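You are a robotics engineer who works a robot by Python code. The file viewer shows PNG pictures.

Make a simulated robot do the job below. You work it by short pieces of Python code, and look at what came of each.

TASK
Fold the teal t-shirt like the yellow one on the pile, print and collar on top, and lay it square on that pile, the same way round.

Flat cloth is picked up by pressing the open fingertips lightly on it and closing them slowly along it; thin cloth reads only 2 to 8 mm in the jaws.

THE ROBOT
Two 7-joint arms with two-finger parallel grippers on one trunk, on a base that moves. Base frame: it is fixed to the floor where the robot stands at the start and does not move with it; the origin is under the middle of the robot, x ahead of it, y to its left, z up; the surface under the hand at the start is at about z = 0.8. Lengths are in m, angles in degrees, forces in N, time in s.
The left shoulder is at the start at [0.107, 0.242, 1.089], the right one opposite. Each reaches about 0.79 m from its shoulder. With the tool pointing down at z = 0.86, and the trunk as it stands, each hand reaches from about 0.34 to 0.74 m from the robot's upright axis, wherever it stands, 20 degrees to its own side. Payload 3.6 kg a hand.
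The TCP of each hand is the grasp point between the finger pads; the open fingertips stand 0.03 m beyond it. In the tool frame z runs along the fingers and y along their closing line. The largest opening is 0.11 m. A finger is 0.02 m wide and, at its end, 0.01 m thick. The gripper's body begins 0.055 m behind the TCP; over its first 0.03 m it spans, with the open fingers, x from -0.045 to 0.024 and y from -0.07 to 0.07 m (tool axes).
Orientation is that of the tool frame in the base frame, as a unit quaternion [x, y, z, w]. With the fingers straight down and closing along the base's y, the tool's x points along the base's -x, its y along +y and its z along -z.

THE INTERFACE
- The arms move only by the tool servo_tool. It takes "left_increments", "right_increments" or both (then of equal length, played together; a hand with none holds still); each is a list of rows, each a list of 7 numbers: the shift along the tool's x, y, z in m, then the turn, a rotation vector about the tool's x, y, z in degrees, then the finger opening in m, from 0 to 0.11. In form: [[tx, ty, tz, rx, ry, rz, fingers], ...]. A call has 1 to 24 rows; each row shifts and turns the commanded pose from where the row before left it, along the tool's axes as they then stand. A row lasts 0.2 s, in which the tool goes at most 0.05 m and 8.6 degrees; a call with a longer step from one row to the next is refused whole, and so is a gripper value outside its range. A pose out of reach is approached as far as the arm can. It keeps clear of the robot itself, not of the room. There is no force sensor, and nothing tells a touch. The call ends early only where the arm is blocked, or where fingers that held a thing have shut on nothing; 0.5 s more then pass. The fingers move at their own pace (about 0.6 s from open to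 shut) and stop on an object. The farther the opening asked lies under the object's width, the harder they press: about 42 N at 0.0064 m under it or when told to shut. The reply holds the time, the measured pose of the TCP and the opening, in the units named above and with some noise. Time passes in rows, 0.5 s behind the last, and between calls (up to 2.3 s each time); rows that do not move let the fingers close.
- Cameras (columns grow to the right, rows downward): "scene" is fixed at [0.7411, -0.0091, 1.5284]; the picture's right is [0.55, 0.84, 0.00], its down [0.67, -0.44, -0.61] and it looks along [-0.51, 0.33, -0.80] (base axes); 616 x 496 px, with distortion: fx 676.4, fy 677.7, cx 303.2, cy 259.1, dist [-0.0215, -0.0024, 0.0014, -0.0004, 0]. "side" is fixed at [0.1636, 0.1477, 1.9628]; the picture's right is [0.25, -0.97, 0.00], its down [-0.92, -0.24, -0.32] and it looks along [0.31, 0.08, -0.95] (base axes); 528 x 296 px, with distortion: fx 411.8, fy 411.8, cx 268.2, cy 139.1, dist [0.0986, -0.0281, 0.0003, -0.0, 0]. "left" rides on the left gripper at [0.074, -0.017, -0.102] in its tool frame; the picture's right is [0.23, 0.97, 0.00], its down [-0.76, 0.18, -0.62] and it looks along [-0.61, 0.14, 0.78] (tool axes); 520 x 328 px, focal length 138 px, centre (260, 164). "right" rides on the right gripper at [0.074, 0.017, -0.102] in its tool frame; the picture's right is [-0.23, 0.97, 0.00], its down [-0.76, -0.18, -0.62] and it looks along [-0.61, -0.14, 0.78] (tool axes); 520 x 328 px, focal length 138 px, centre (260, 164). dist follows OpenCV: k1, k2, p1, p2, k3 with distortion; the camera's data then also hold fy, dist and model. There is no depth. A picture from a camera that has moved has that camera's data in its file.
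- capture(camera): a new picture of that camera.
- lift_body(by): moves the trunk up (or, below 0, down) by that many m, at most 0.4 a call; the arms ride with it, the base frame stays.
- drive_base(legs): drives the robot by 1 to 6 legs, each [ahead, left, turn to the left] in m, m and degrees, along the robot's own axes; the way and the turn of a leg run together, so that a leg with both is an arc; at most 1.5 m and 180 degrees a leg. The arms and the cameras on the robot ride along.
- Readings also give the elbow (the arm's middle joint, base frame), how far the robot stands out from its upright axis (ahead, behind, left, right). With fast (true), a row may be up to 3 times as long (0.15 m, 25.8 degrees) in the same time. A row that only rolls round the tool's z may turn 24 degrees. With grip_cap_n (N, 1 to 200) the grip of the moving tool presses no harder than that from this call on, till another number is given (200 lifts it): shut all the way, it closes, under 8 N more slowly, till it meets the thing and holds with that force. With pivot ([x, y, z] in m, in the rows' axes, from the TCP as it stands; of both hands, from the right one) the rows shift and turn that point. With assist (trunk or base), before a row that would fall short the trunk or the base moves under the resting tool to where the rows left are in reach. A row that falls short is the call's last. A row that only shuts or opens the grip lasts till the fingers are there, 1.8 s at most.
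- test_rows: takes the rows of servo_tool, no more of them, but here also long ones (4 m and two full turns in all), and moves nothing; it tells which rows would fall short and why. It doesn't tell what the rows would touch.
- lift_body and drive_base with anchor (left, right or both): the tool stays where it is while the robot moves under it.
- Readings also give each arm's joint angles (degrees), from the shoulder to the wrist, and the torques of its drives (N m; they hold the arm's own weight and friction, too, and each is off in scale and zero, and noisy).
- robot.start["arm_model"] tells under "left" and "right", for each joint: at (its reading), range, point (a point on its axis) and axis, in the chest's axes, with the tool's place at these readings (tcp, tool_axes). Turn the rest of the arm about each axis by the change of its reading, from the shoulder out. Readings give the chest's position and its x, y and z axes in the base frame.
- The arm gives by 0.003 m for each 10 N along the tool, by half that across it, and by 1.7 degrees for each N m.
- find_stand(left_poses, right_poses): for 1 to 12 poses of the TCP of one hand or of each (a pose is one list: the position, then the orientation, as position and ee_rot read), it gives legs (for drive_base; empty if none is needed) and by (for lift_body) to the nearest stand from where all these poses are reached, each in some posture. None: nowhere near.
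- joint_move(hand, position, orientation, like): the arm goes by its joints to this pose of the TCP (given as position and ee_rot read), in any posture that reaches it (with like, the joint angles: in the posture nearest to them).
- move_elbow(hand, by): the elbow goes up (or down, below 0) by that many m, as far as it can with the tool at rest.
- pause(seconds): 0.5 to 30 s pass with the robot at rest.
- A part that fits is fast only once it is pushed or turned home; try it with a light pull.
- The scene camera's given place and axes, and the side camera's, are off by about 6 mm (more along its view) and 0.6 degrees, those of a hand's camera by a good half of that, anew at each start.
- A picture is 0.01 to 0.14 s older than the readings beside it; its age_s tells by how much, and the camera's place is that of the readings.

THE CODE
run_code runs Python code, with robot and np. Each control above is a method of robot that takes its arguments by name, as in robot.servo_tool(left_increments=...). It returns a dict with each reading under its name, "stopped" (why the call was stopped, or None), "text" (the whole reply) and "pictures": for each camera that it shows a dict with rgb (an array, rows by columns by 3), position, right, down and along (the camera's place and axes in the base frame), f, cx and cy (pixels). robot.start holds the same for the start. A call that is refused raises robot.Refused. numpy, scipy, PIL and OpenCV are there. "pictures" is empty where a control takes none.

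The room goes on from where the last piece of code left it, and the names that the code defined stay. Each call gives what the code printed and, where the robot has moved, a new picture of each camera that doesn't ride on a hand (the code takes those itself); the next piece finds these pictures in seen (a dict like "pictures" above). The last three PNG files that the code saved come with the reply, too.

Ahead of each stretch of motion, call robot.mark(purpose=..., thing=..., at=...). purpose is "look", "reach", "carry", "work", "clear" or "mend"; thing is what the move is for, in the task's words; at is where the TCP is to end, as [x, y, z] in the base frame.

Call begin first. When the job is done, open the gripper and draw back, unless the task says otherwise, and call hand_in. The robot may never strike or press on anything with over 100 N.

Request:
begin()

```text
The code runs in /workdir/runs/start0.
time_s: 0.0
left_position: [0.3492, 0.4408, 1.0651]
left_ee_rot: [0.002, 1.0, 0.001, -0.004]
left_gripper_width: 0.1101
left_joint angles: [36.2, 125.4, -12.5, 119.0, 157.3, -103.7, 48.9]
left_joint torques: [4.15, 10.04, 5.05, -3.58, 0.04, 0.01, -0.06]
left_elbow: [0.0668, 0.4999, 1.2629]
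right_position: [0.344, 0.0454, 1.033]
right_ee_rot: [0.001, 1.0, 0.0, -0.001]
right_gripper_width: 0.1101
right_joint angles: [138.4, 5.1, -94.2, 109.2, 150.9, -94.2, 128.0]
right_joint torques: [10.31, 2.81, 5.86, -3.28, -0.01, 0.06, 0.02]
right_elbow: [0.3672, -0.241, 1.2641]
trunk travel left (down, up): [-0.207, 0.556]
robot x, y, heading: [-0.0002, -0.0006, -0.1]
stands out: [0.44, 0.27, 0.57, 0.31]
chest position: [0.0881, 0.0001, 1.0937]
chest axes: [[0.9699, -0.0001, -0.2437], [0.0, 1.0, -0.0002], [0.2437, 0.0002, 0.9699]]
at 0 s; pictures: scene, side
```

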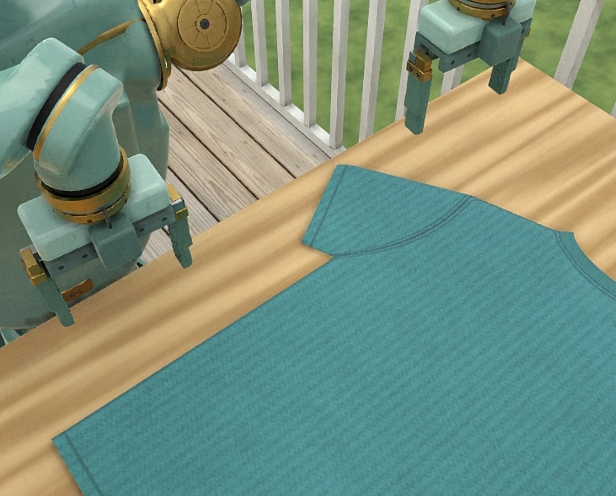

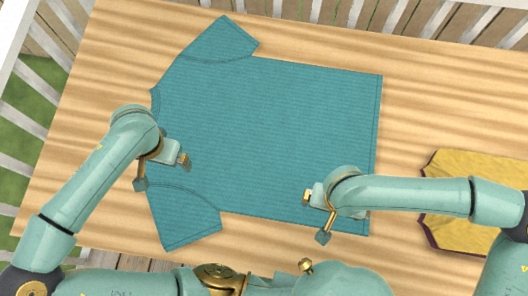

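```python
from PIL import Image
import cv2, json
print(robot.start.keys())
for k,v in robot.start.items():
    if k not in ('pictures','text'): print(k, v)
P={}
for c in ['scene','side','left','right']:
    r=robot.capture(camera=c)
    p=r['pictures'][c]; P[c]=p
    print(c,{k:v for k,v in p.items() if k!='rgb'})
def save(p,name,s=3):
    im=p['rgb'] if isinstance(p,dict) else p
    Image.fromarray(cv2.resize(np.asarray(im,dtype=np.uint8),None,fx=s,fy=s,interpolation=cv2.INTER_CUBIC)).save(name)
save(P['side'],'side.png');save(P['left'],'left.png');save(P['right'],'right.png')
```

```text
dict_keys(['stopped', 'text', 'time_s', 'left_position', 'left_ee_rot', 'left_gripper_width', 'left_joint angles', 'left_joint torques', 'left_elbow', 'right_position', 'right_ee_rot', 'right_gripper_width', 'right_joint angles', 'right_joint torques', 'right_elbow', 'trunk travel left (down, up)', 'robot x, y, heading', 'stands out', 'chest position', 'chest axes', 'pictures', 'arm_model'])
stopped None
time_s 0.0
left_position [0.3492, 0.4408, 1.0651]
left_ee_rot [0.002, 1.0, 0.001, -0.004]
left_gripper_width 0.1101
left_joint angles [36.2, 125.4, -12.5, 119.0, 157.3, -103.7, 48.9]
left_joint torques [4.15, 10.04, 5.05, -3.58, 0.04, 0.01, -0.06]
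left_elbow [0.0668, 0.4999, 1.2629]
right_position [0.344, 0.0454, 1.033]
right_ee_rot [0.001, 1.0, 0.0, -0.001]
right_gripper_width 0.1101
right_joint angles [138.4, 5.1, -94.2, 109.2, 150.9, -94.2, 128.0]
right_joint torques [10.31, 2.81, 5.86, -3.28, -0.01, 0.06, 0.02]
right_elbow [0.3672, -0.241, 1.2641]
trunk travel left (down, up) [-0.207, 0.556]
robot x, y, heading [-0.0002, -0.0006, -0.1]
stands out [0.44, 0.27, 0.57, 0.31]
chest position [0.0881, 0.0001, 1.0937]
chest axes [[0.9699, -0.0001, -0.2437], [0.0, 1.0, -0.0002], [0.2437, 0.0002, 0.9699]]
arm_model {'left': {'at': [36.24, 125.44, -12.54, 119.01, 157.27, -103.67, 48.9], 'range': [[-66.0, 170.0], [-23.0, 147.0], [-147.0, 147.0], [2.0, 144.0], [-164.0, 164.0], [-164.0, 164.0], [-172.0, 172.0]], 'point': [[0.0194, 0.1734, 0.0002], [0.0194, 0.2415, 0.0002], [-0.0127, 0.3177, 0.044], [-0.0617, 0.4993, 0.1588], [0.0294, 0.4956, 0.191], [0.2147, 0.4398, 0.2211], [0.2277, 0.4399, 0.1676]], 'axis': [[0.0001, -1.0, -0.0002], [0.8062, -0.0001, 0.5916], [0.3431, -0.8146, -0.4677], [0.2953, 0.5662, -0.7695], [-0.9462, 0.2849, -0.1535], [-0.7534, -0.5685, 0.3304], [-0.2356, -0.0028, 0.9719]], 'slides': [False, False, False, False, False, False, False], 'tcp': [0.2595, 0.4403, 0.0364], 'tool_axes': [[-0.9719, 0.0032, -0.2356], [0.0025, 1.0, 0.0035], [0.2356, 0.0028, -0.9719]]}, 'right': {'at': [138.41, 5.11, -94.17, 109.24, 150.86, -94.21, 127.97], 'range': [[-66.0, 170.0], [-23.0, 147.0], [-147.0, 147.0], [2.0, 144.0], [-164.0, 164.0], [-164.0, 164.0], [-172.0, 172.0]], 'point': [[0.0194, -0.1739, 0.0001], [0.0194, -0.2419, 0.0001], [0.0813, -0.2503, 0.0699], [0.2289, -0.2408, 0.2332], [0.238, -0.1445, 0.2328], [0.2163, 0.0449, 0.1881], [0.2296, 0.0449, 0.1348]], 'axis': [[0.0001, -1.0, -0.0002], [0.7482, 0.0002, -0.6634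], [0.6608, -0.0891, 0.7452], [-0.7419, 0.0723, 0.6665], [-0.1108, 0.9673, -0.2283], [0.7846, 0.5317, -0.319], [0.2426, 0.0006, -0.9701]], 'slides': [False, False, False, False, False, False, False], 'tcp': [0.2624, 0.045, 0.0038], 'tool_axes': [[-0.9701, 0.002, -0.2426], [0.0018, 1.0, 0.0011], [0.2426, 0.0006, -0.9701]]}}
scene {'position': array([ 0.7411, -0.0091,  1.5284]), 'right': array([0.548 , 0.8365, 0.    ]), 'down': array([ 0.6658, -0.4362, -0.6053]), 'along': array([-0.5063,  0.3317, -0.796 ]), 'f': 676.4, 'cx': 303.2, 'cy': 259.1, 'fy': 677.7, 'dist': array([-0.0215, -0.0024,  0.0014, -0.0004,  0.    ]), 'model': 'radial', 'age_s': 0.108}
side {'position': array([0.1636, 0.1477, 1.9628]), 'right': array([ 0.2531, -0.9674,  0.    ]), 'down': array([-0.9179, -0.2401, -0.316 ]), 'along': array([ 0.3057,  0.08  , -0.9488]), 'f': 411.8, 'cx': 268.2, 'cy': 139.1, 'fy': 411.8, 'dist': array([ 0.0986, -0.0281,  0.0003, -0.    ,  0.    ]), 'model': 'radial', 'age_s': 0.11}
left {'position': array([0.2771, 0.4239, 1.1671]), 'right': array([-0.2223,  0.975 ,  0.0039]), 'down': array([0.7674, 0.1724, 0.6175]), 'along': array([ 0.6014,  0.1403, -0.7866]), 'f': 138.3, 'cx': 260.0, 'cy': 164.0, 'age_s': 0.079}
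right {'position': array([0.2699, 0.0617, 1.1351]), 'right': array([ 2.307e-01,  9.730e-01, -1.000e-04]), 'down': array([ 0.7616, -0.1805,  0.6224]), 'along': array([ 0.6057, -0.1437, -0.7827]), 'f': 138.3, 'cx': 260.0, 'cy': 164.0, 'age_s': 0.094}
at 0 s; pictures: side.png, left.png, right.png
```

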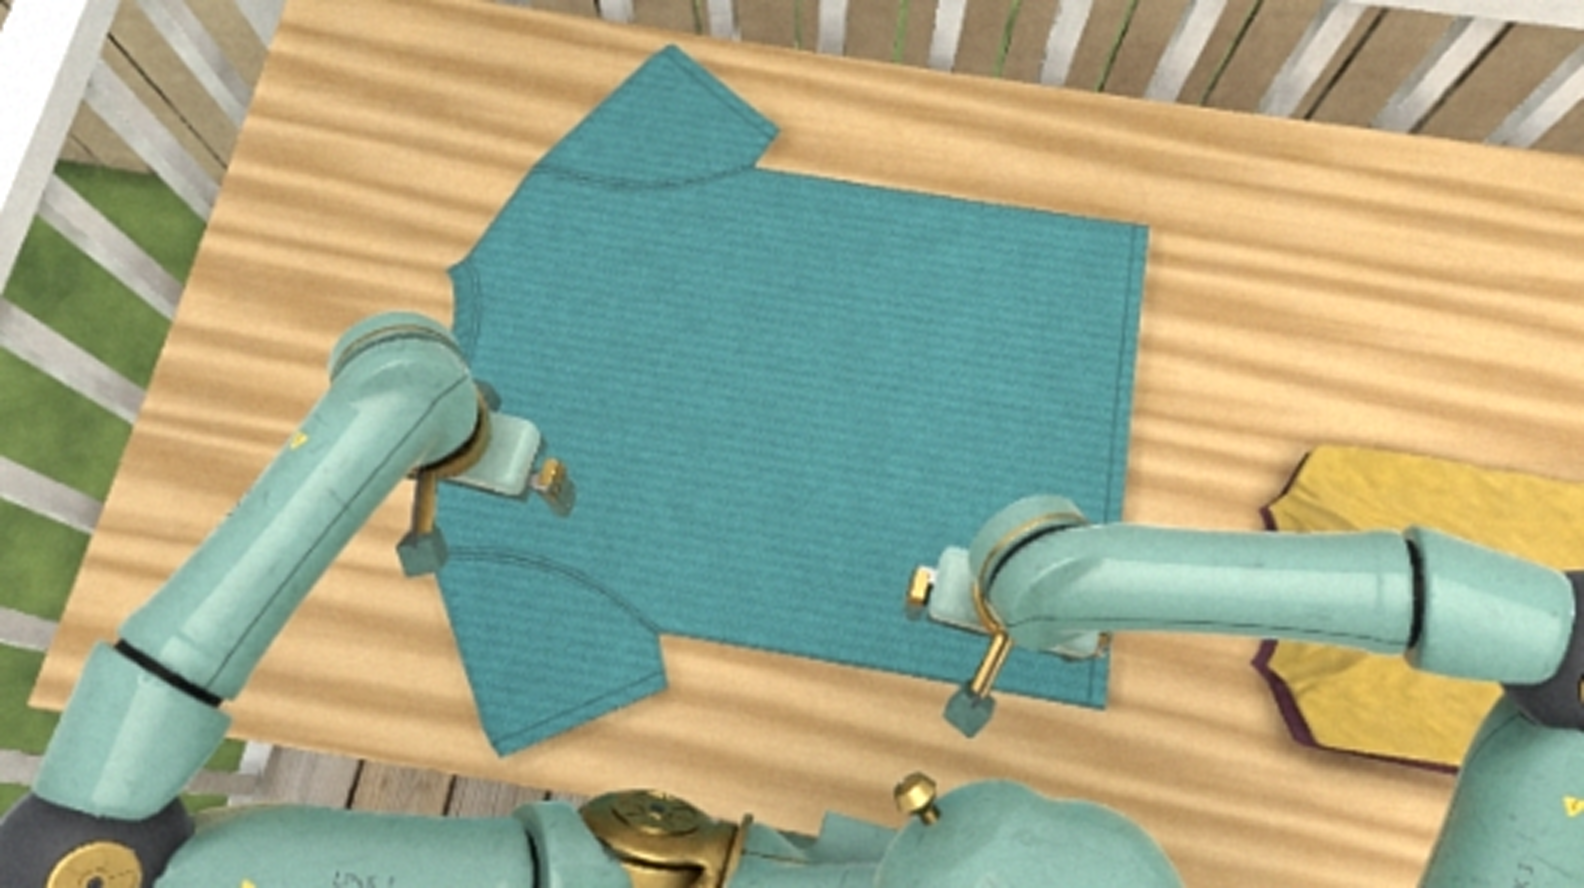

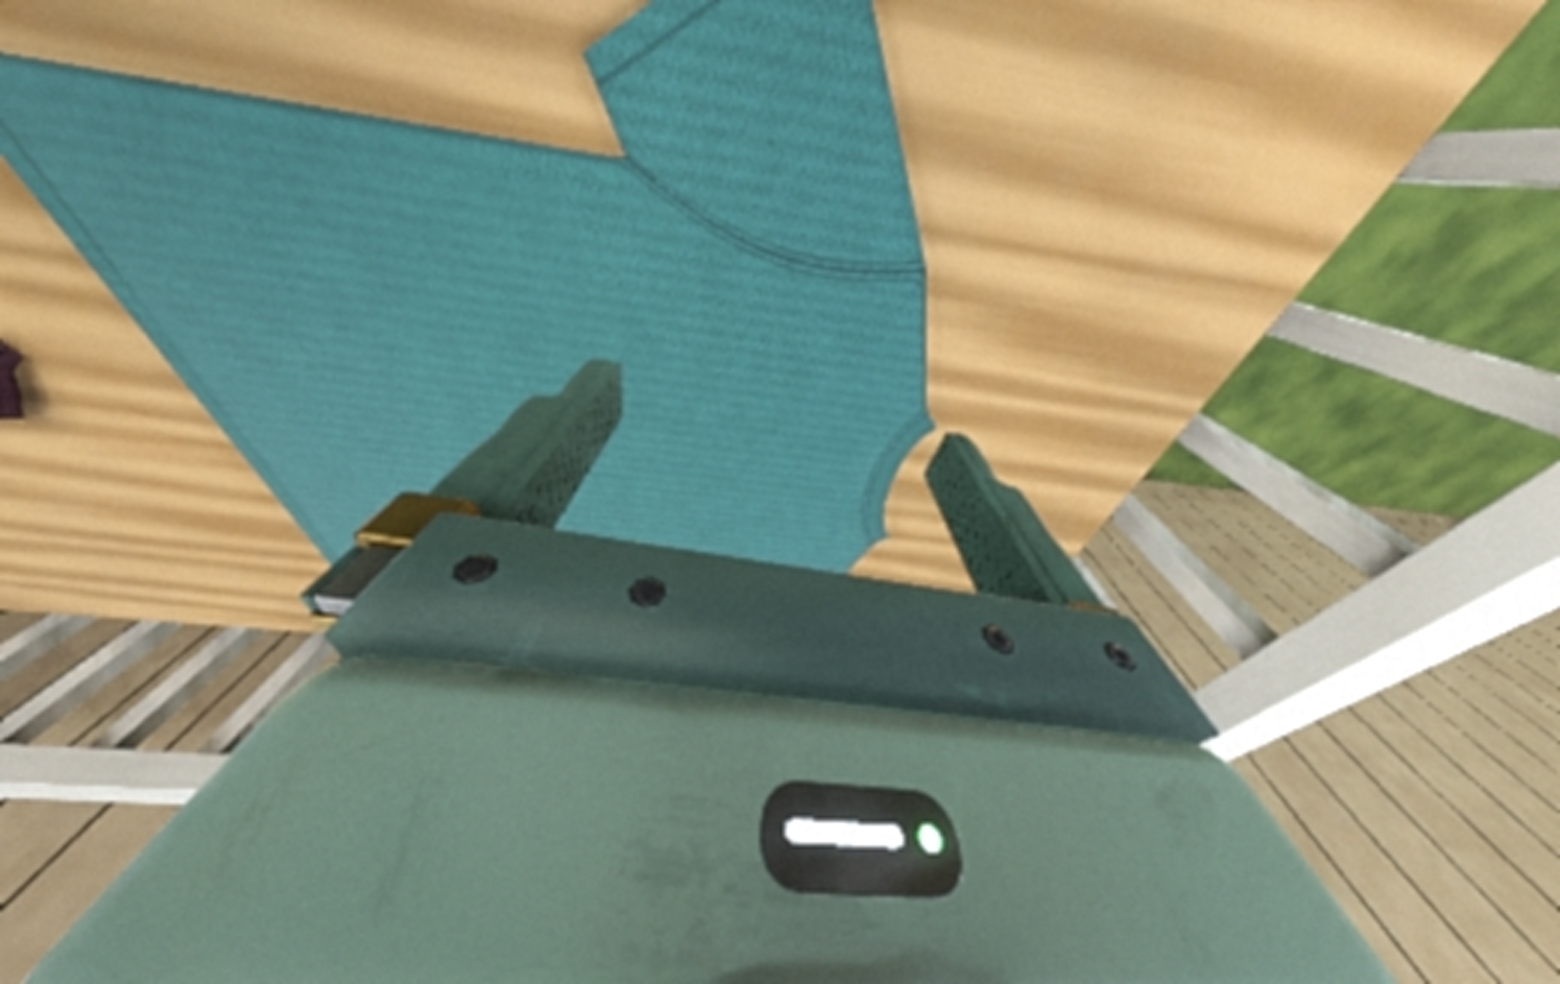

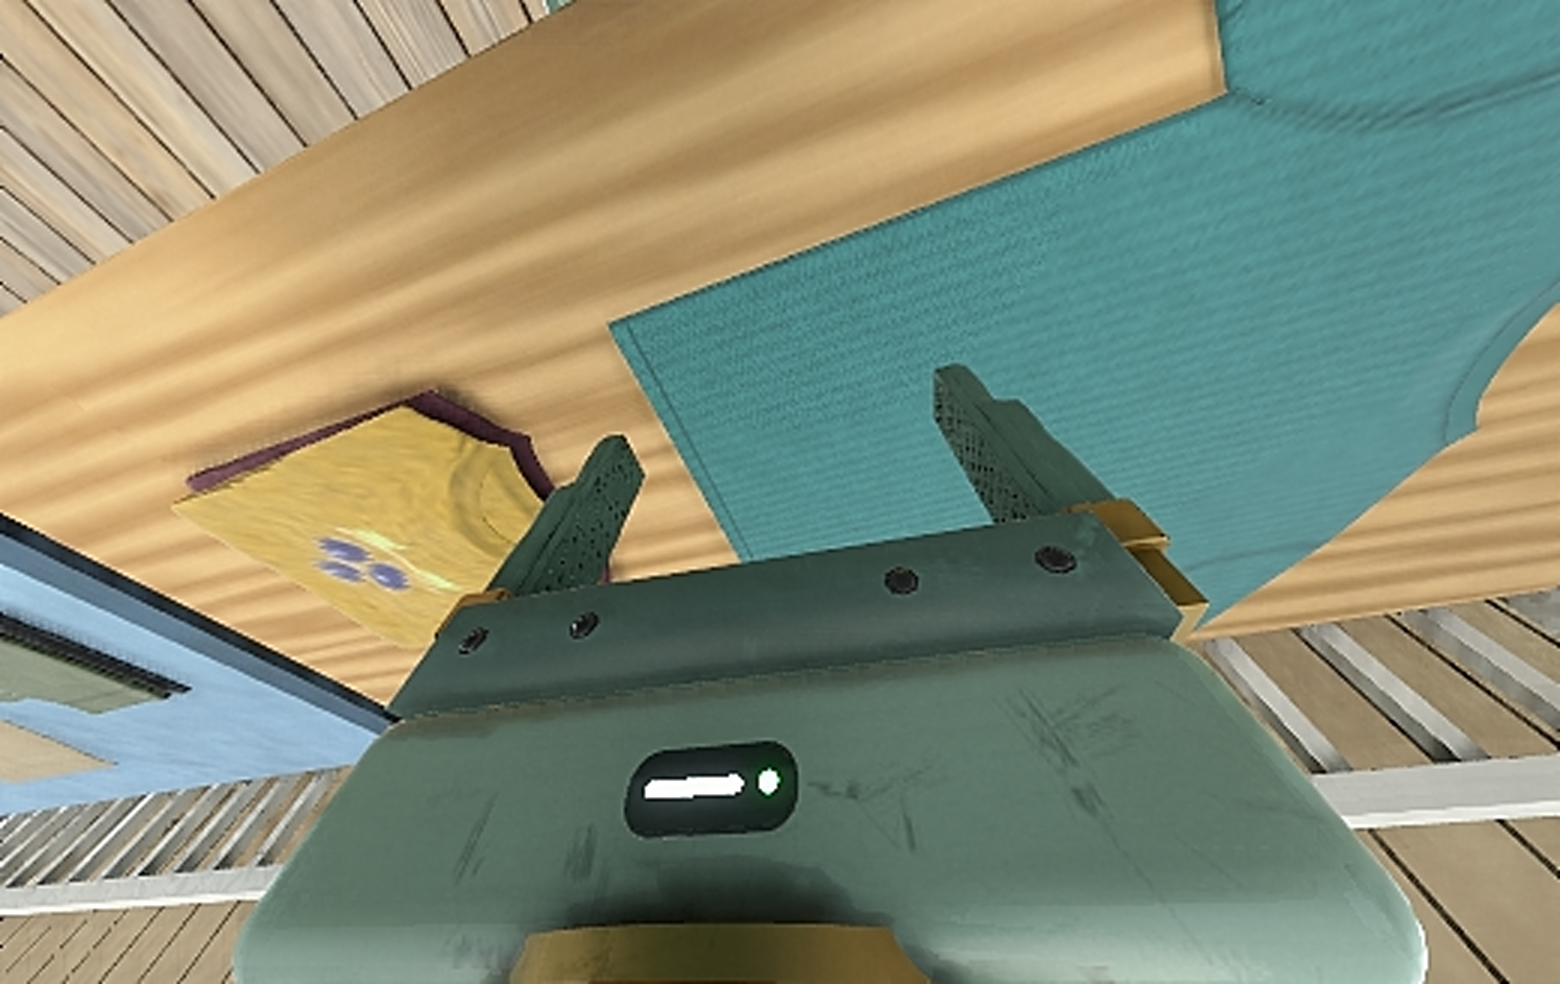

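```python
def proj(p,X):
    X=np.asarray(X,float); d=X-p['position']
    x=d@p['right']; y=d@p['down']; z=d@p['along']
    z=np.where(z<1e-3,1e-3,z)
    x=x/z;y=y/z
    if 'dist' in p:
        k1,k2,p1,p2,k3=p['dist']; r2=np.minimum(x*x+y*y,1.5)
        f=1+k1*r2+k2*r2**2+k3*r2**3
        x,y=x*f+2*p1*x*y+p2*(r2+2*x*x), y*f+p1*(r2+2*y*y)+2*p2*x*y
    return np.stack([p['f']*x+p['cx'],p.get('fy',p['f'])*y+p['cy']],-1)
def ray(p,u,v):
    K=np.array([[p['f'],0,p['cx']],[0,p.get('fy',p['f']),p['cy']],[0,0,1]])
    x,y=cv2.undistortPoints(np.array([[[u,v]]],float),K,np.array(p.get('dist',np.zeros(5)),float))[0,0]
    d=p['right']*x+p['down']*y+p['along']; return d/np.linalg.norm(d)
def back(p,u,v,z=0.8):
    d=ray(p,u,v); return p['position']+d*(z-p['position'][2])/d[2]
def tri(obs):
    A=np.zeros((3,3));b=np.zeros(3)
    for p,u,v in obs:
        d=ray(p,u,v);M=np.eye(3)-np.outer(d,d);A+=M;b+=M@p['position']
    X=np.linalg.solve(A,b)
    return X,[np.round(proj(p,X)-[u,v],1) for p,u,v in obs]
def ortho(p,name,z=0.8,xr=(0.15,1.05),yr=(-0.75,0.75),s=1000,grid=0.1,marks=()):
    xs=np.arange(xr[1],xr[0],-1/s); ys=np.arange(yr[1],yr[0],-1/s)
    Y,X=np.meshgrid(ys,xs)
    uv=proj(p,np.stack([X,Y,np.full_like(X,z)],-1)).astype(np.float32)
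    im=cv2.remap(np.asarray(p['rgb'],np.uint8),uv[...,0],uv[...,1],cv2.INTER_CUBIC)
    raw=im.copy()
    if grid:
        ov=im.copy()
        for x in np.arange(np.ceil(xr[0]/grid)*grid,xr[1],grid):
            r=int(round((xr[1]-x)*s)); cv2.line(ov,(0,r),(im.shape[1],r),(255,255,255),1)
        for y in np.arange(np.ceil(yr[0]/grid)*grid,yr[1],grid):
            c=int(round((yr[1]-y)*s)); cv2.line(ov,(c,0),(c,im.shape[0]),(255,255,255),1)
        im=cv2.addWeighted(im,0.6,ov,0.4,0)
        for x in np.arange(np.ceil(xr[0]/grid)*grid,xr[1],grid):
            r=int(round((xr[1]-x)*s)); cv2.putText(im,'%.2f'%x,(2,r-2),0,0.45,(255,0,0),1)
        for y in np.arange(np.ceil(yr[0]/grid)*grid,yr[1],grid):
            c=int(round((yr[1]-y)*s)); cv2.putText(im,'%.2f'%y,(c+2,12),0,0.45,(255,0,0),1)
    for m in marks:
        cv2.circle(im,(int(round((yr[1]-m[1])*s)),int(round((xr[1]-m[0])*s))),3,(255,0,255),-1)
    if name: Image.fromarray(im).save(name)
    return raw
ortho(P['side'],'o_side.png');ortho(P['right'],'o_right.png');ortho(P['scene'],'o_scene.png')
def px3(u,v): return ((u+.5)/3-.5,(v+.5)/3-.5)
# triangulate
print('hem near',tri([(P['side'],*px3(1105,708)),(P['scene'],52,438),(P['right'],*px3(609,324))]))
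print('armpit near',tri([(P['side'],*px3(660,633)),(P['scene'],332,256),(P['right'],*px3(1227,92)),(P['left'],*px3(625,158))]))
print('collar near',tri([(P['scene'],572,233),(P['right'],*px3(1560,300)),(P['left'],*px3(933,428))]))
print('sleeve near low',tri([(P['side'],*px3(667,686)),(P['scene'],302,242),(P['left'],*px3(584,52))]))
print('sleeve near top',tri([(P['side'],*px3(499,757)),(P['scene'],338,165)]))
print('table corner',tri([(P['side'],*px3(28,706)),(P['scene'],521,58)]))
```

```text
hem near (array([ 0.33579033, -0.08545214,  0.80673816]), [array([-0.7,  0.3]), array([-4.4,  0.6]), array([1.7, 0.8])])
armpit near (array([0.29776265, 0.32288246, 0.80471214]), [array([-0. ,  0.4]), array([-3. ,  1.7]), array([ 2.8, -0.9]), array([1. , 1.7])])
collar near (array([0.45797551, 0.61386406, 0.80868741]), [array([-1.7,  8.3]), array([ 17.2, -11.8]), array([-3.1,  5.2])])
sleeve near low (array([0.25412959, 0.30227857, 0.81008152]), [array([-0.1, -0.1]), array([-3.5, -1.5]), array([2.1, 3.7])])
sleeve near top (array([0.15915209, 0.43236236, 0.80306111]), [array([-0.6, -0.5]), array([-1.4,  0.4])])
table corner (array([0.10544741, 0.86182255, 0.78895301]), [array([-2. , -2.2]), array([-4.5,  1.4])])
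at 0 s; pictures: o_side.png, o_right.png, o_scene.png
```

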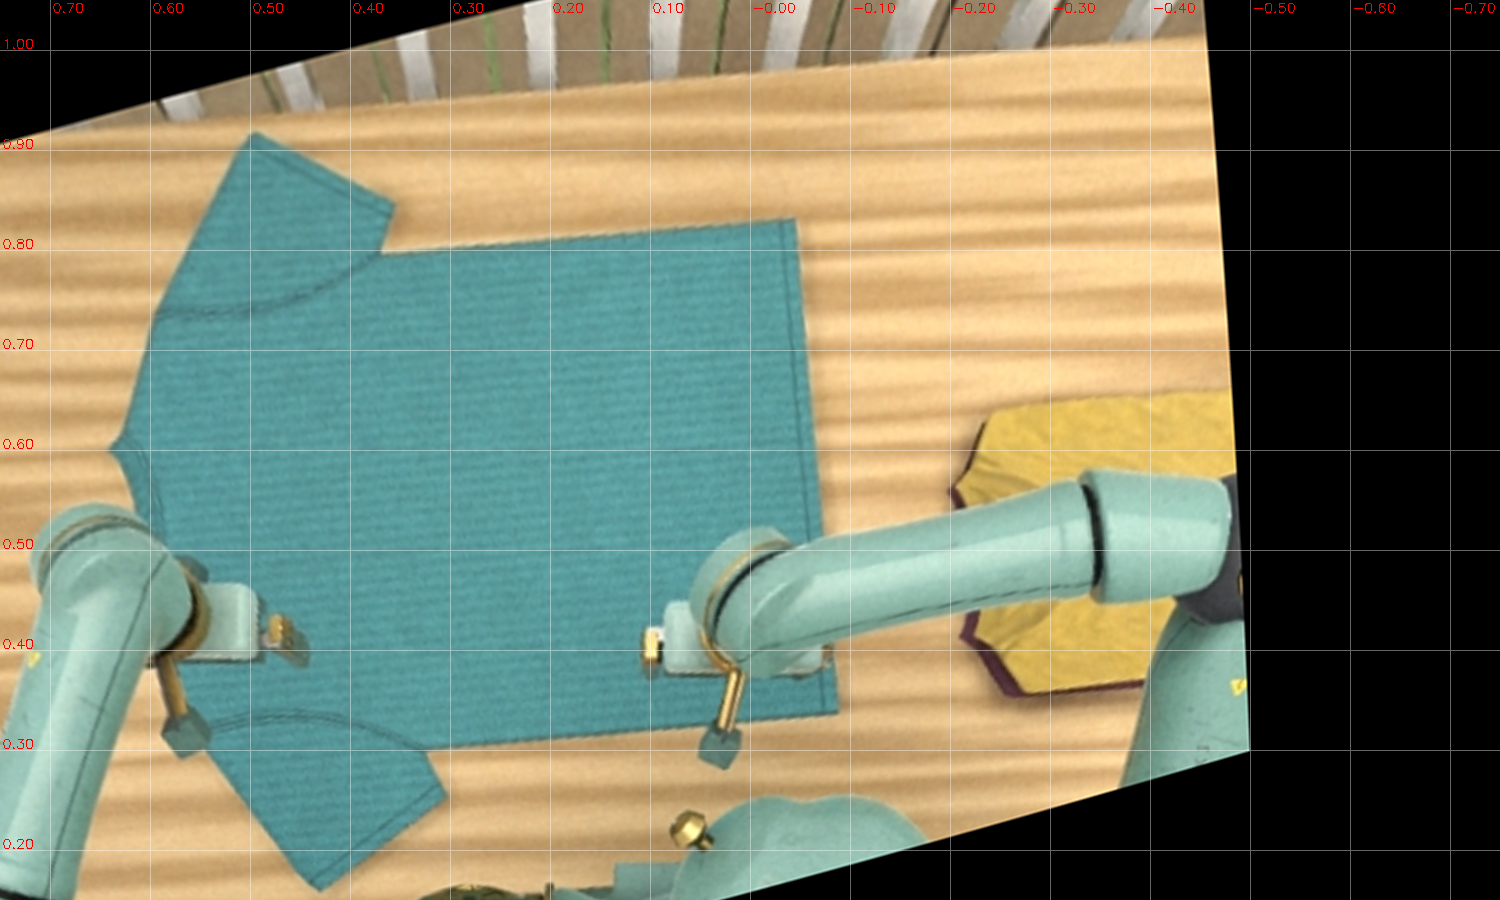

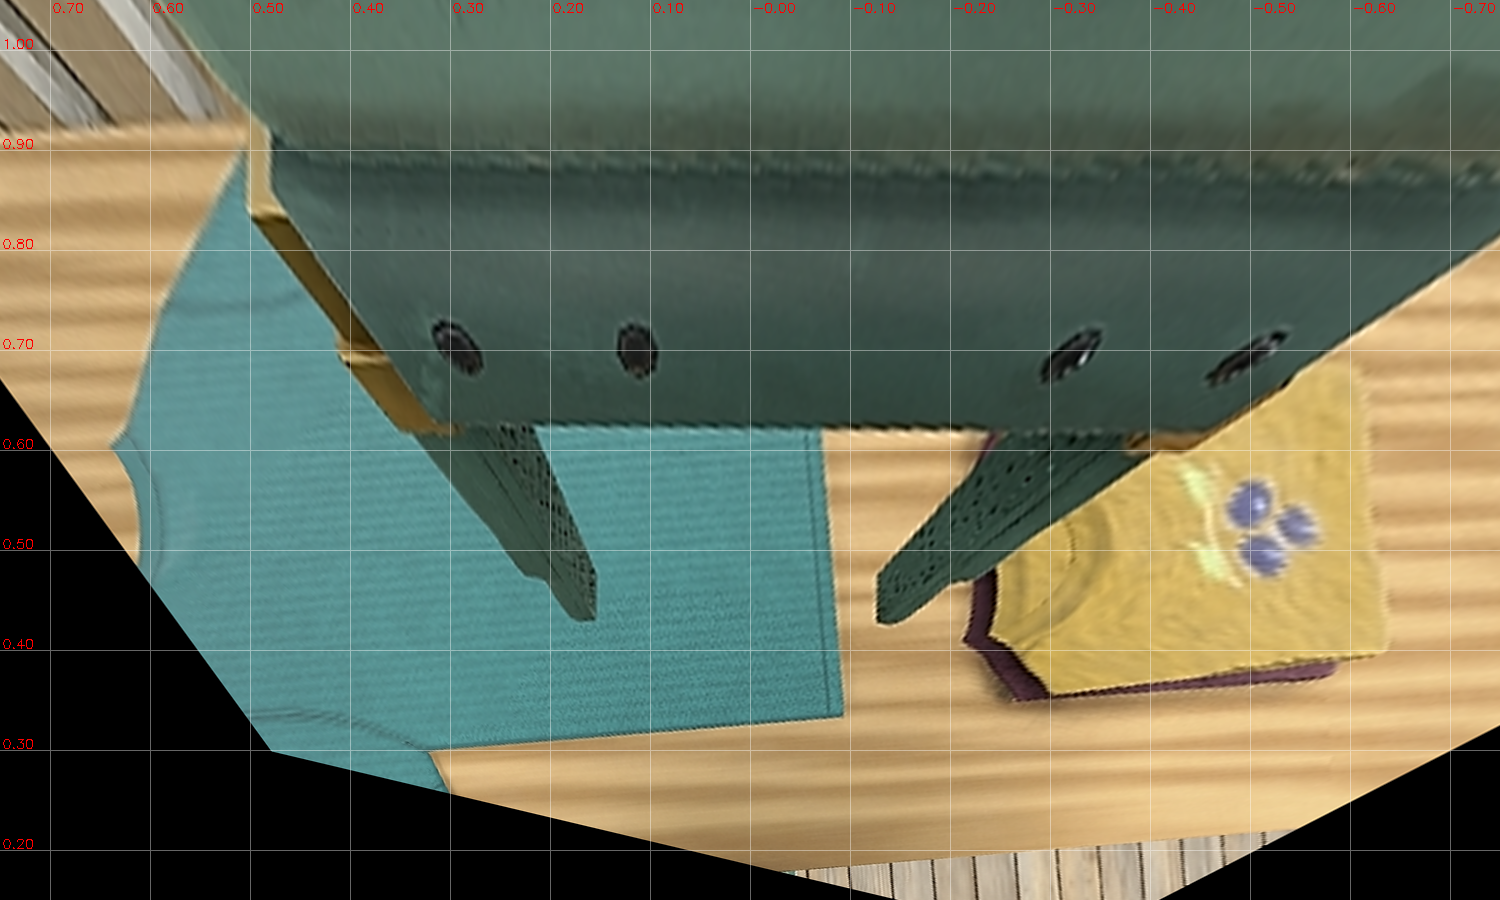

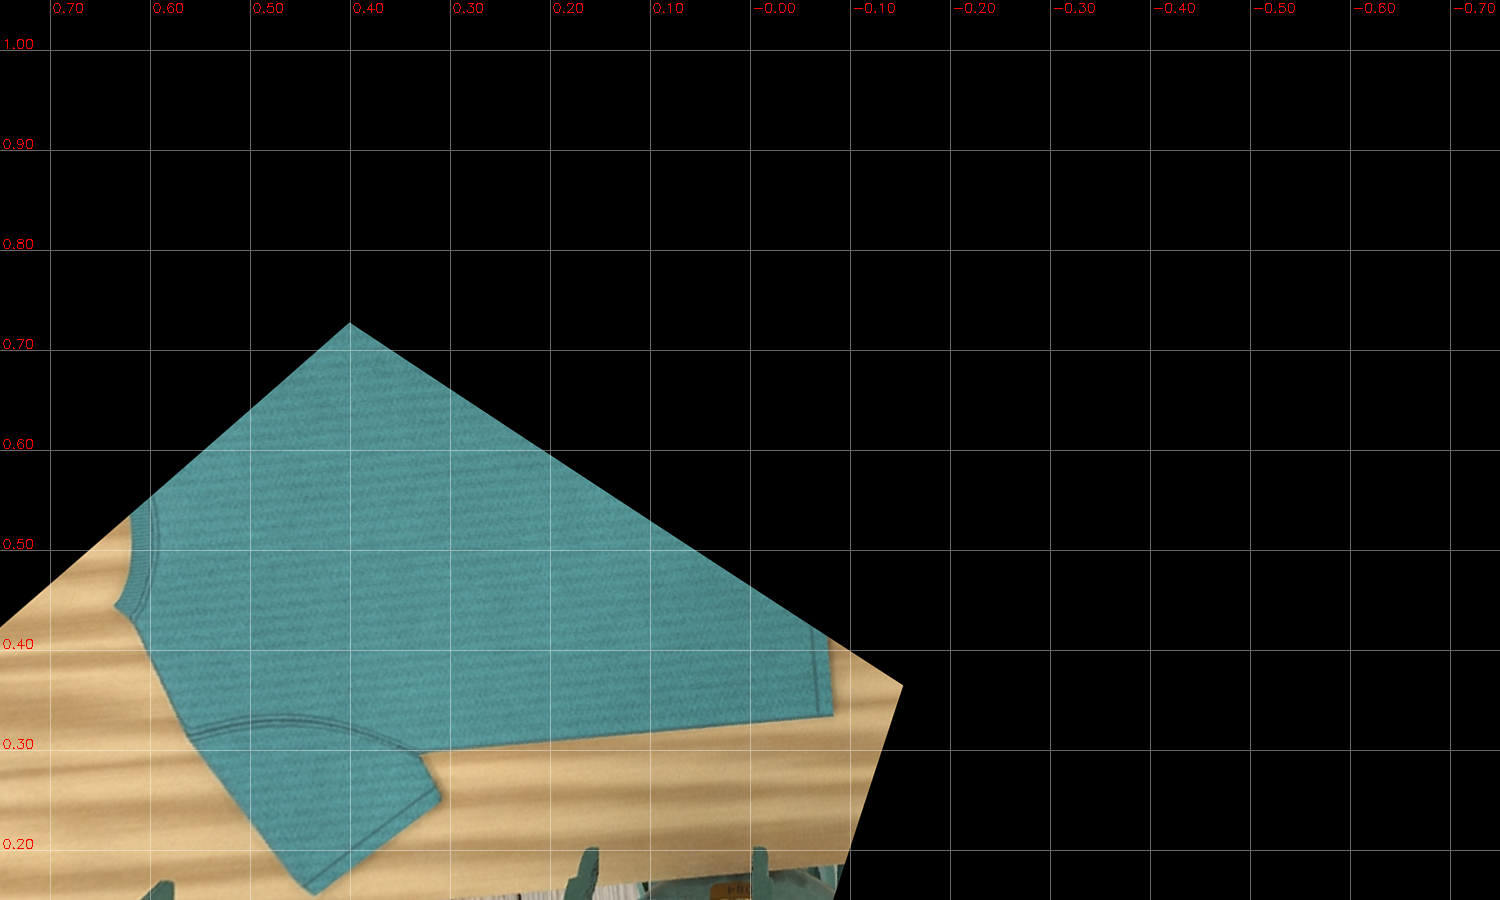

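```python
from scipy.spatial.transform import Rotation as R, Slerp
save(P['scene'],'scene.png',2.5)
ortho(P['left'],'o_left.png')
th=np.radians(4.9)
U=np.array([-np.sin(th),np.cos(th),0]);V=np.array([np.cos(th),np.sin(th),0]);O=np.array([0.5835,-0.066,0])
def S(u,v,z): return O+u*U+v*V+np.array([0,0,z])
R0=R.from_quat([0,1,0,0])
def ori(yaw=0,tilt=0,tdir=0):
    # yaw about vertical from the start orientation; tilt: fingers point toward heading tdir by tilt deg
    t=np.radians(tdir); ax=np.array([np.sin(t),-np.cos(t),0])
    return R.from_rotvec(ax*np.radians(tilt))*R.from_euler('z',yaw,degrees=True)*R0
print(ori(0,30,0).apply([0,0,1]))
def pose(p,r): return list(map(float,p))+list(map(float,r.as_quat()))
for tilt in (0,20,35,50,65):
  for v in (0.36,0.3,0.24):
    r=robot.find_stand(left_poses=[pose(S(.52,v,.825),ori(5,tilt,5))],right_poses=[pose(S(.02,.235,.825),ori(5,tilt,5))])
    print(tilt,v,{k:x for k,x in r.items() if k in('legs','by')} if r else r)
print(r)
```

```text
[ 0.5        0.        -0.8660254]
0 0.36 {'legs': None, 'by': None}
0 0.3 {'legs': None, 'by': None}
0 0.24 {'legs': None, 'by': None}
20 0.36 {'legs': None, 'by': None}
20 0.3 {'legs': None, 'by': None}
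20 0.24 {'legs': None, 'by': None}
35 0.36 {'legs': None, 'by': None}
35 0.3 {'legs': None, 'by': None}
35 0.24 {'legs': [], 'by': -0.2}
50 0.36 {'legs': None, 'by': None}
50 0.3 {'legs': [], 'by': -0.2}
50 0.24 {'legs': [], 'by': -0.2}
65 0.36 {'legs': None, 'by': None}
65 0.3 {'legs': [], 'by': -0.2}
65 0.24 {'legs': [], 'by': -0.2}
{'stopped': None, 'text': 'legs: []\nby: -0.2', 'legs': [], 'by': -0.2, 'pictures': {}}
at 0 s; pictures: scene, side, scene.png, o_left.png
```

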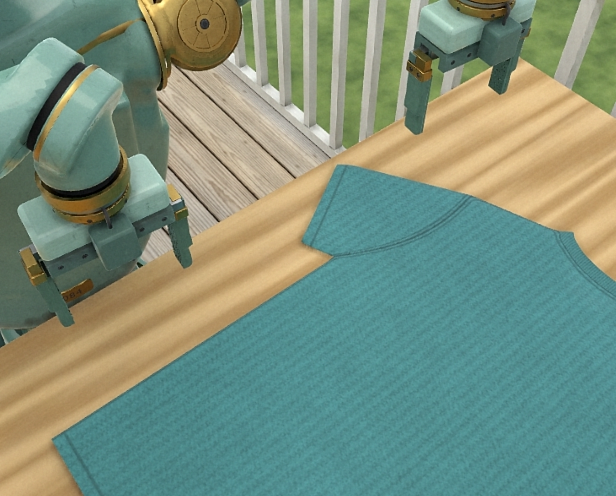

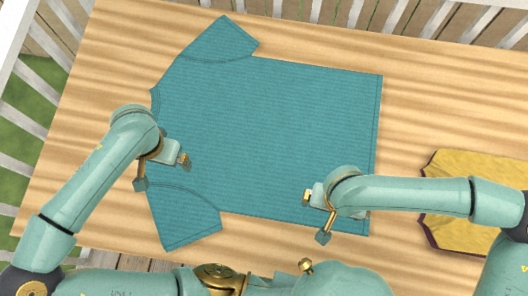

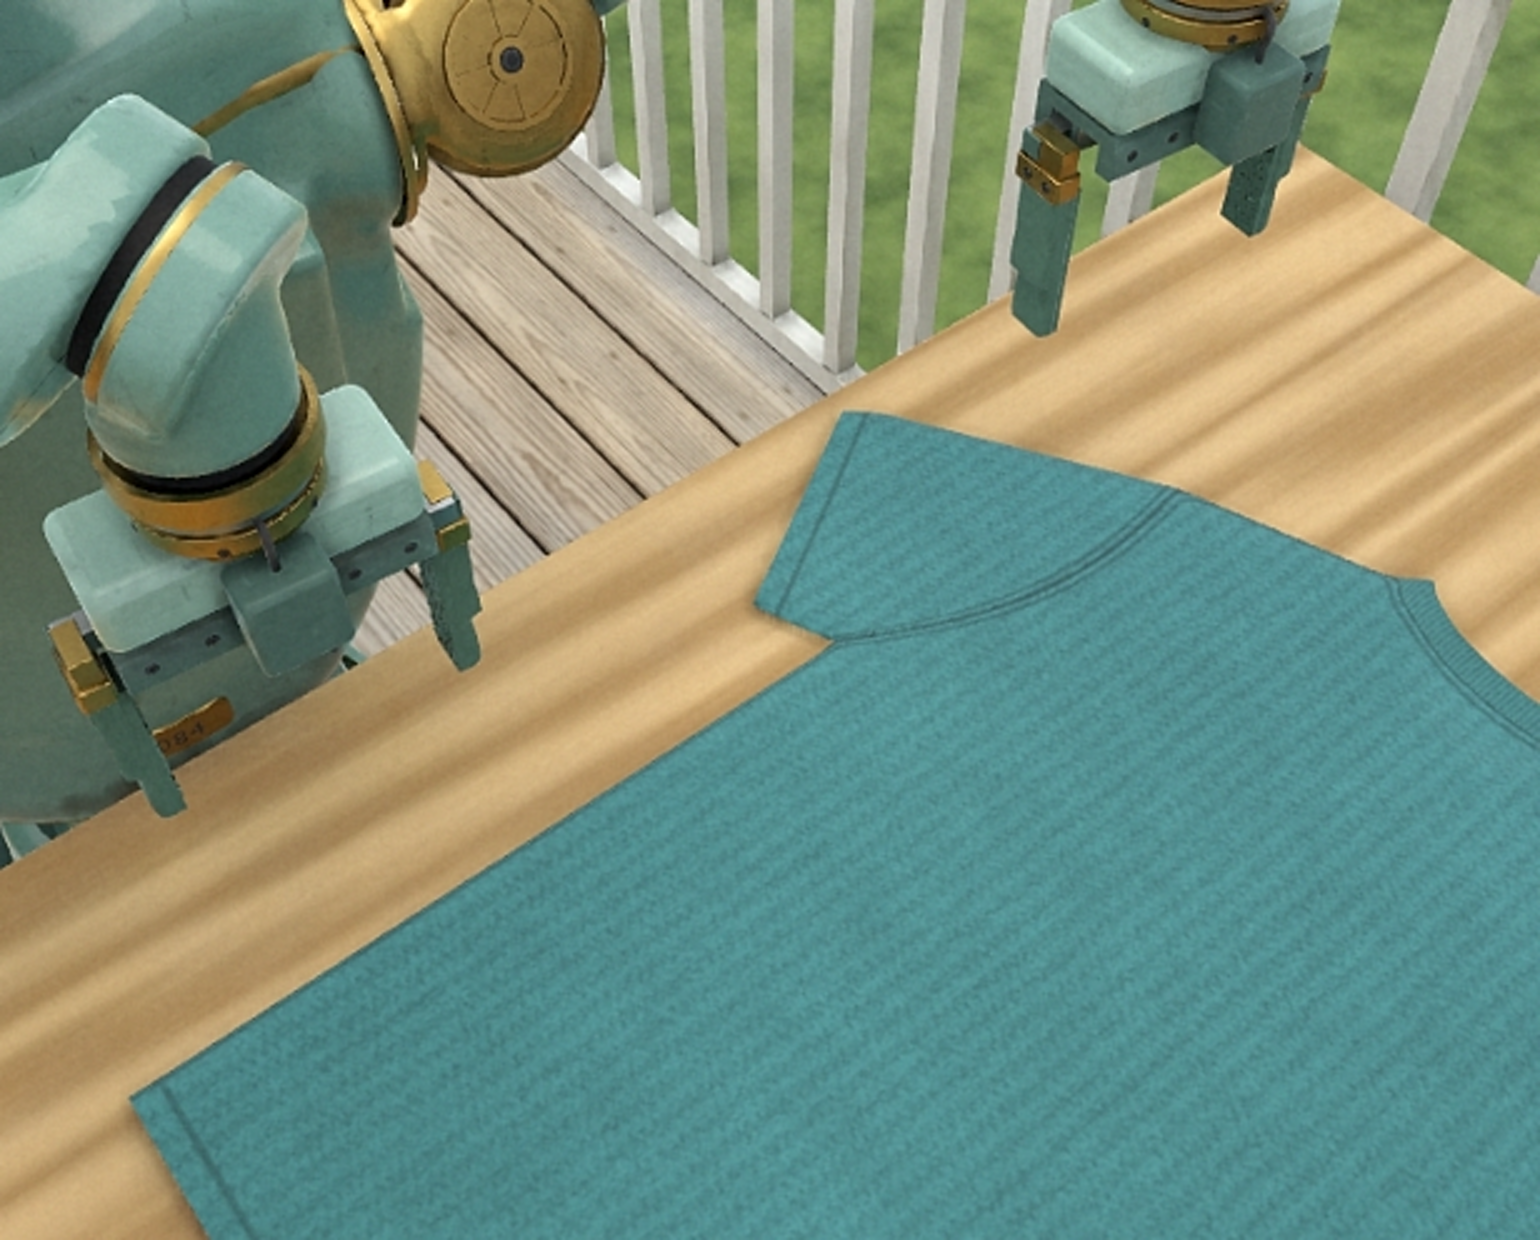

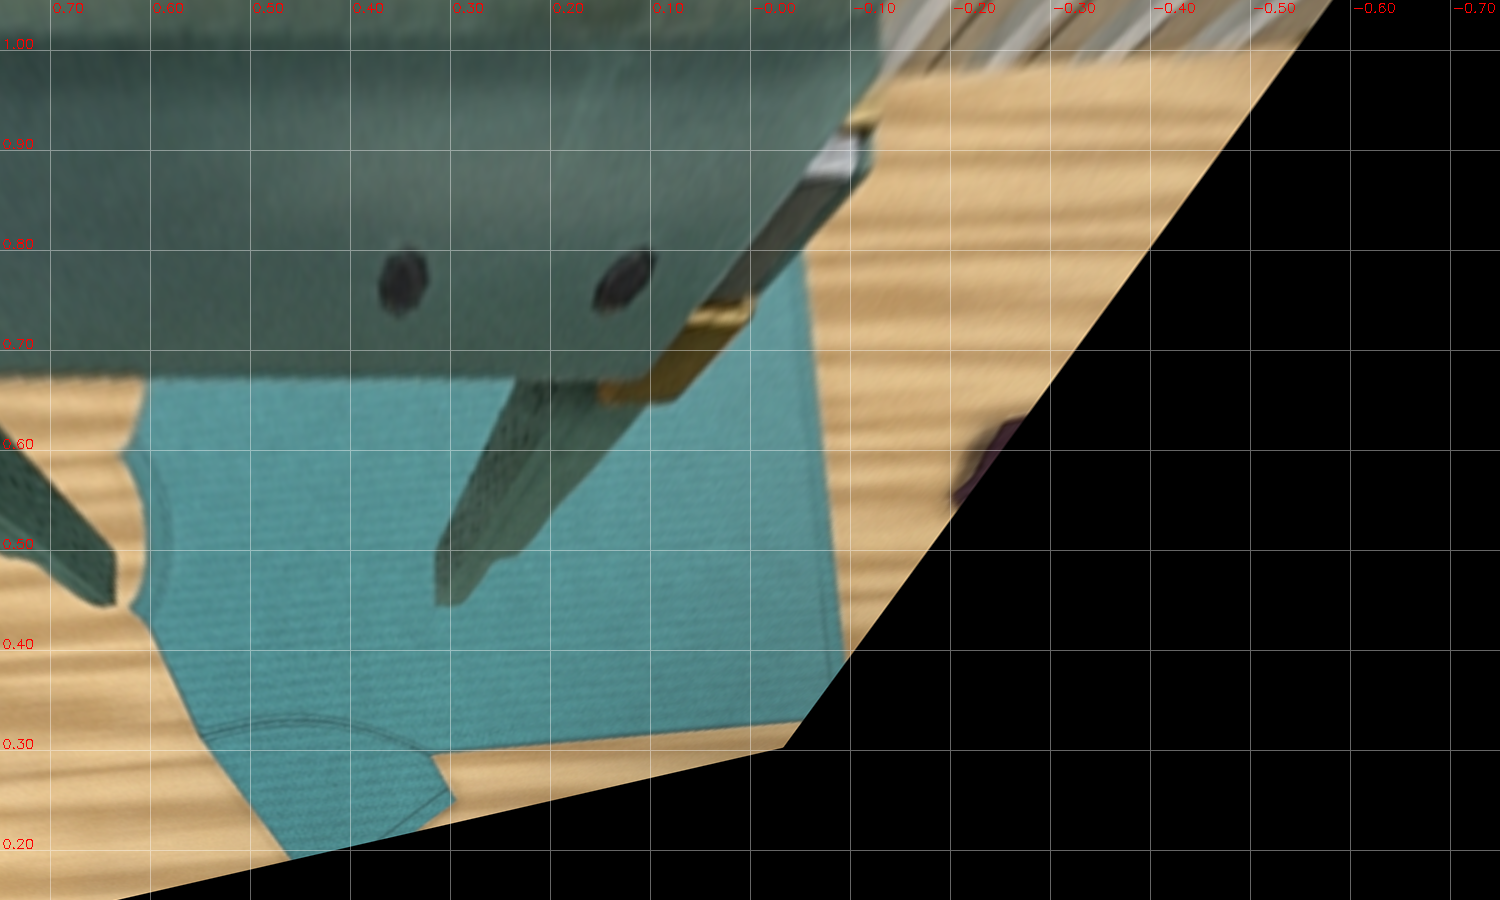

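```python
def avg(c,n=6):
    ps=[robot.capture(camera=c)['pictures'][c] for i in range(n)]
    p=dict(ps[0]); p['rgb']=np.mean([q['rgb'] for q in ps],0).astype(np.uint8)
    for k in ('position','right','down','along'): p[k]=np.mean([q[k] for q in ps],0)
    return p
A={c:avg(c) for c in ['scene','side','left','right']}
def crop(p,name,x0,y0,x1,y1,s=8,step=10):
    im=cv2.resize(p['rgb'][y0:y1,x0:x1].copy(),None,fx=s,fy=s,interpolation=cv2.INTER_CUBIC)
    for x in range((x0+step-1)//step*step,x1,step):
        c=int((x-x0+.5)*s); cv2.line(im,(c,0),(c,10),(255,0,0),1); cv2.putText(im,str(x),(c-12,24),0,0.45,(255,0,0),1)
    for y in range((y0+step-1)//step*step,y1,step):
        r=int((y-y0+.5)*s); cv2.line(im,(0,r),(10,r),(255,0,0),1); cv2.putText(im,str(y),(12,r+4),0,0.45,(255,0,0),1)
    Image.fromarray(im).save(name)
crop(A['side'],'c1.png',400,135,528,275,8)
crop(A['right'],'c2.png',45,115,215,235,8)
```

```text
at 0 s; pictures: c1.png, c2.png
```

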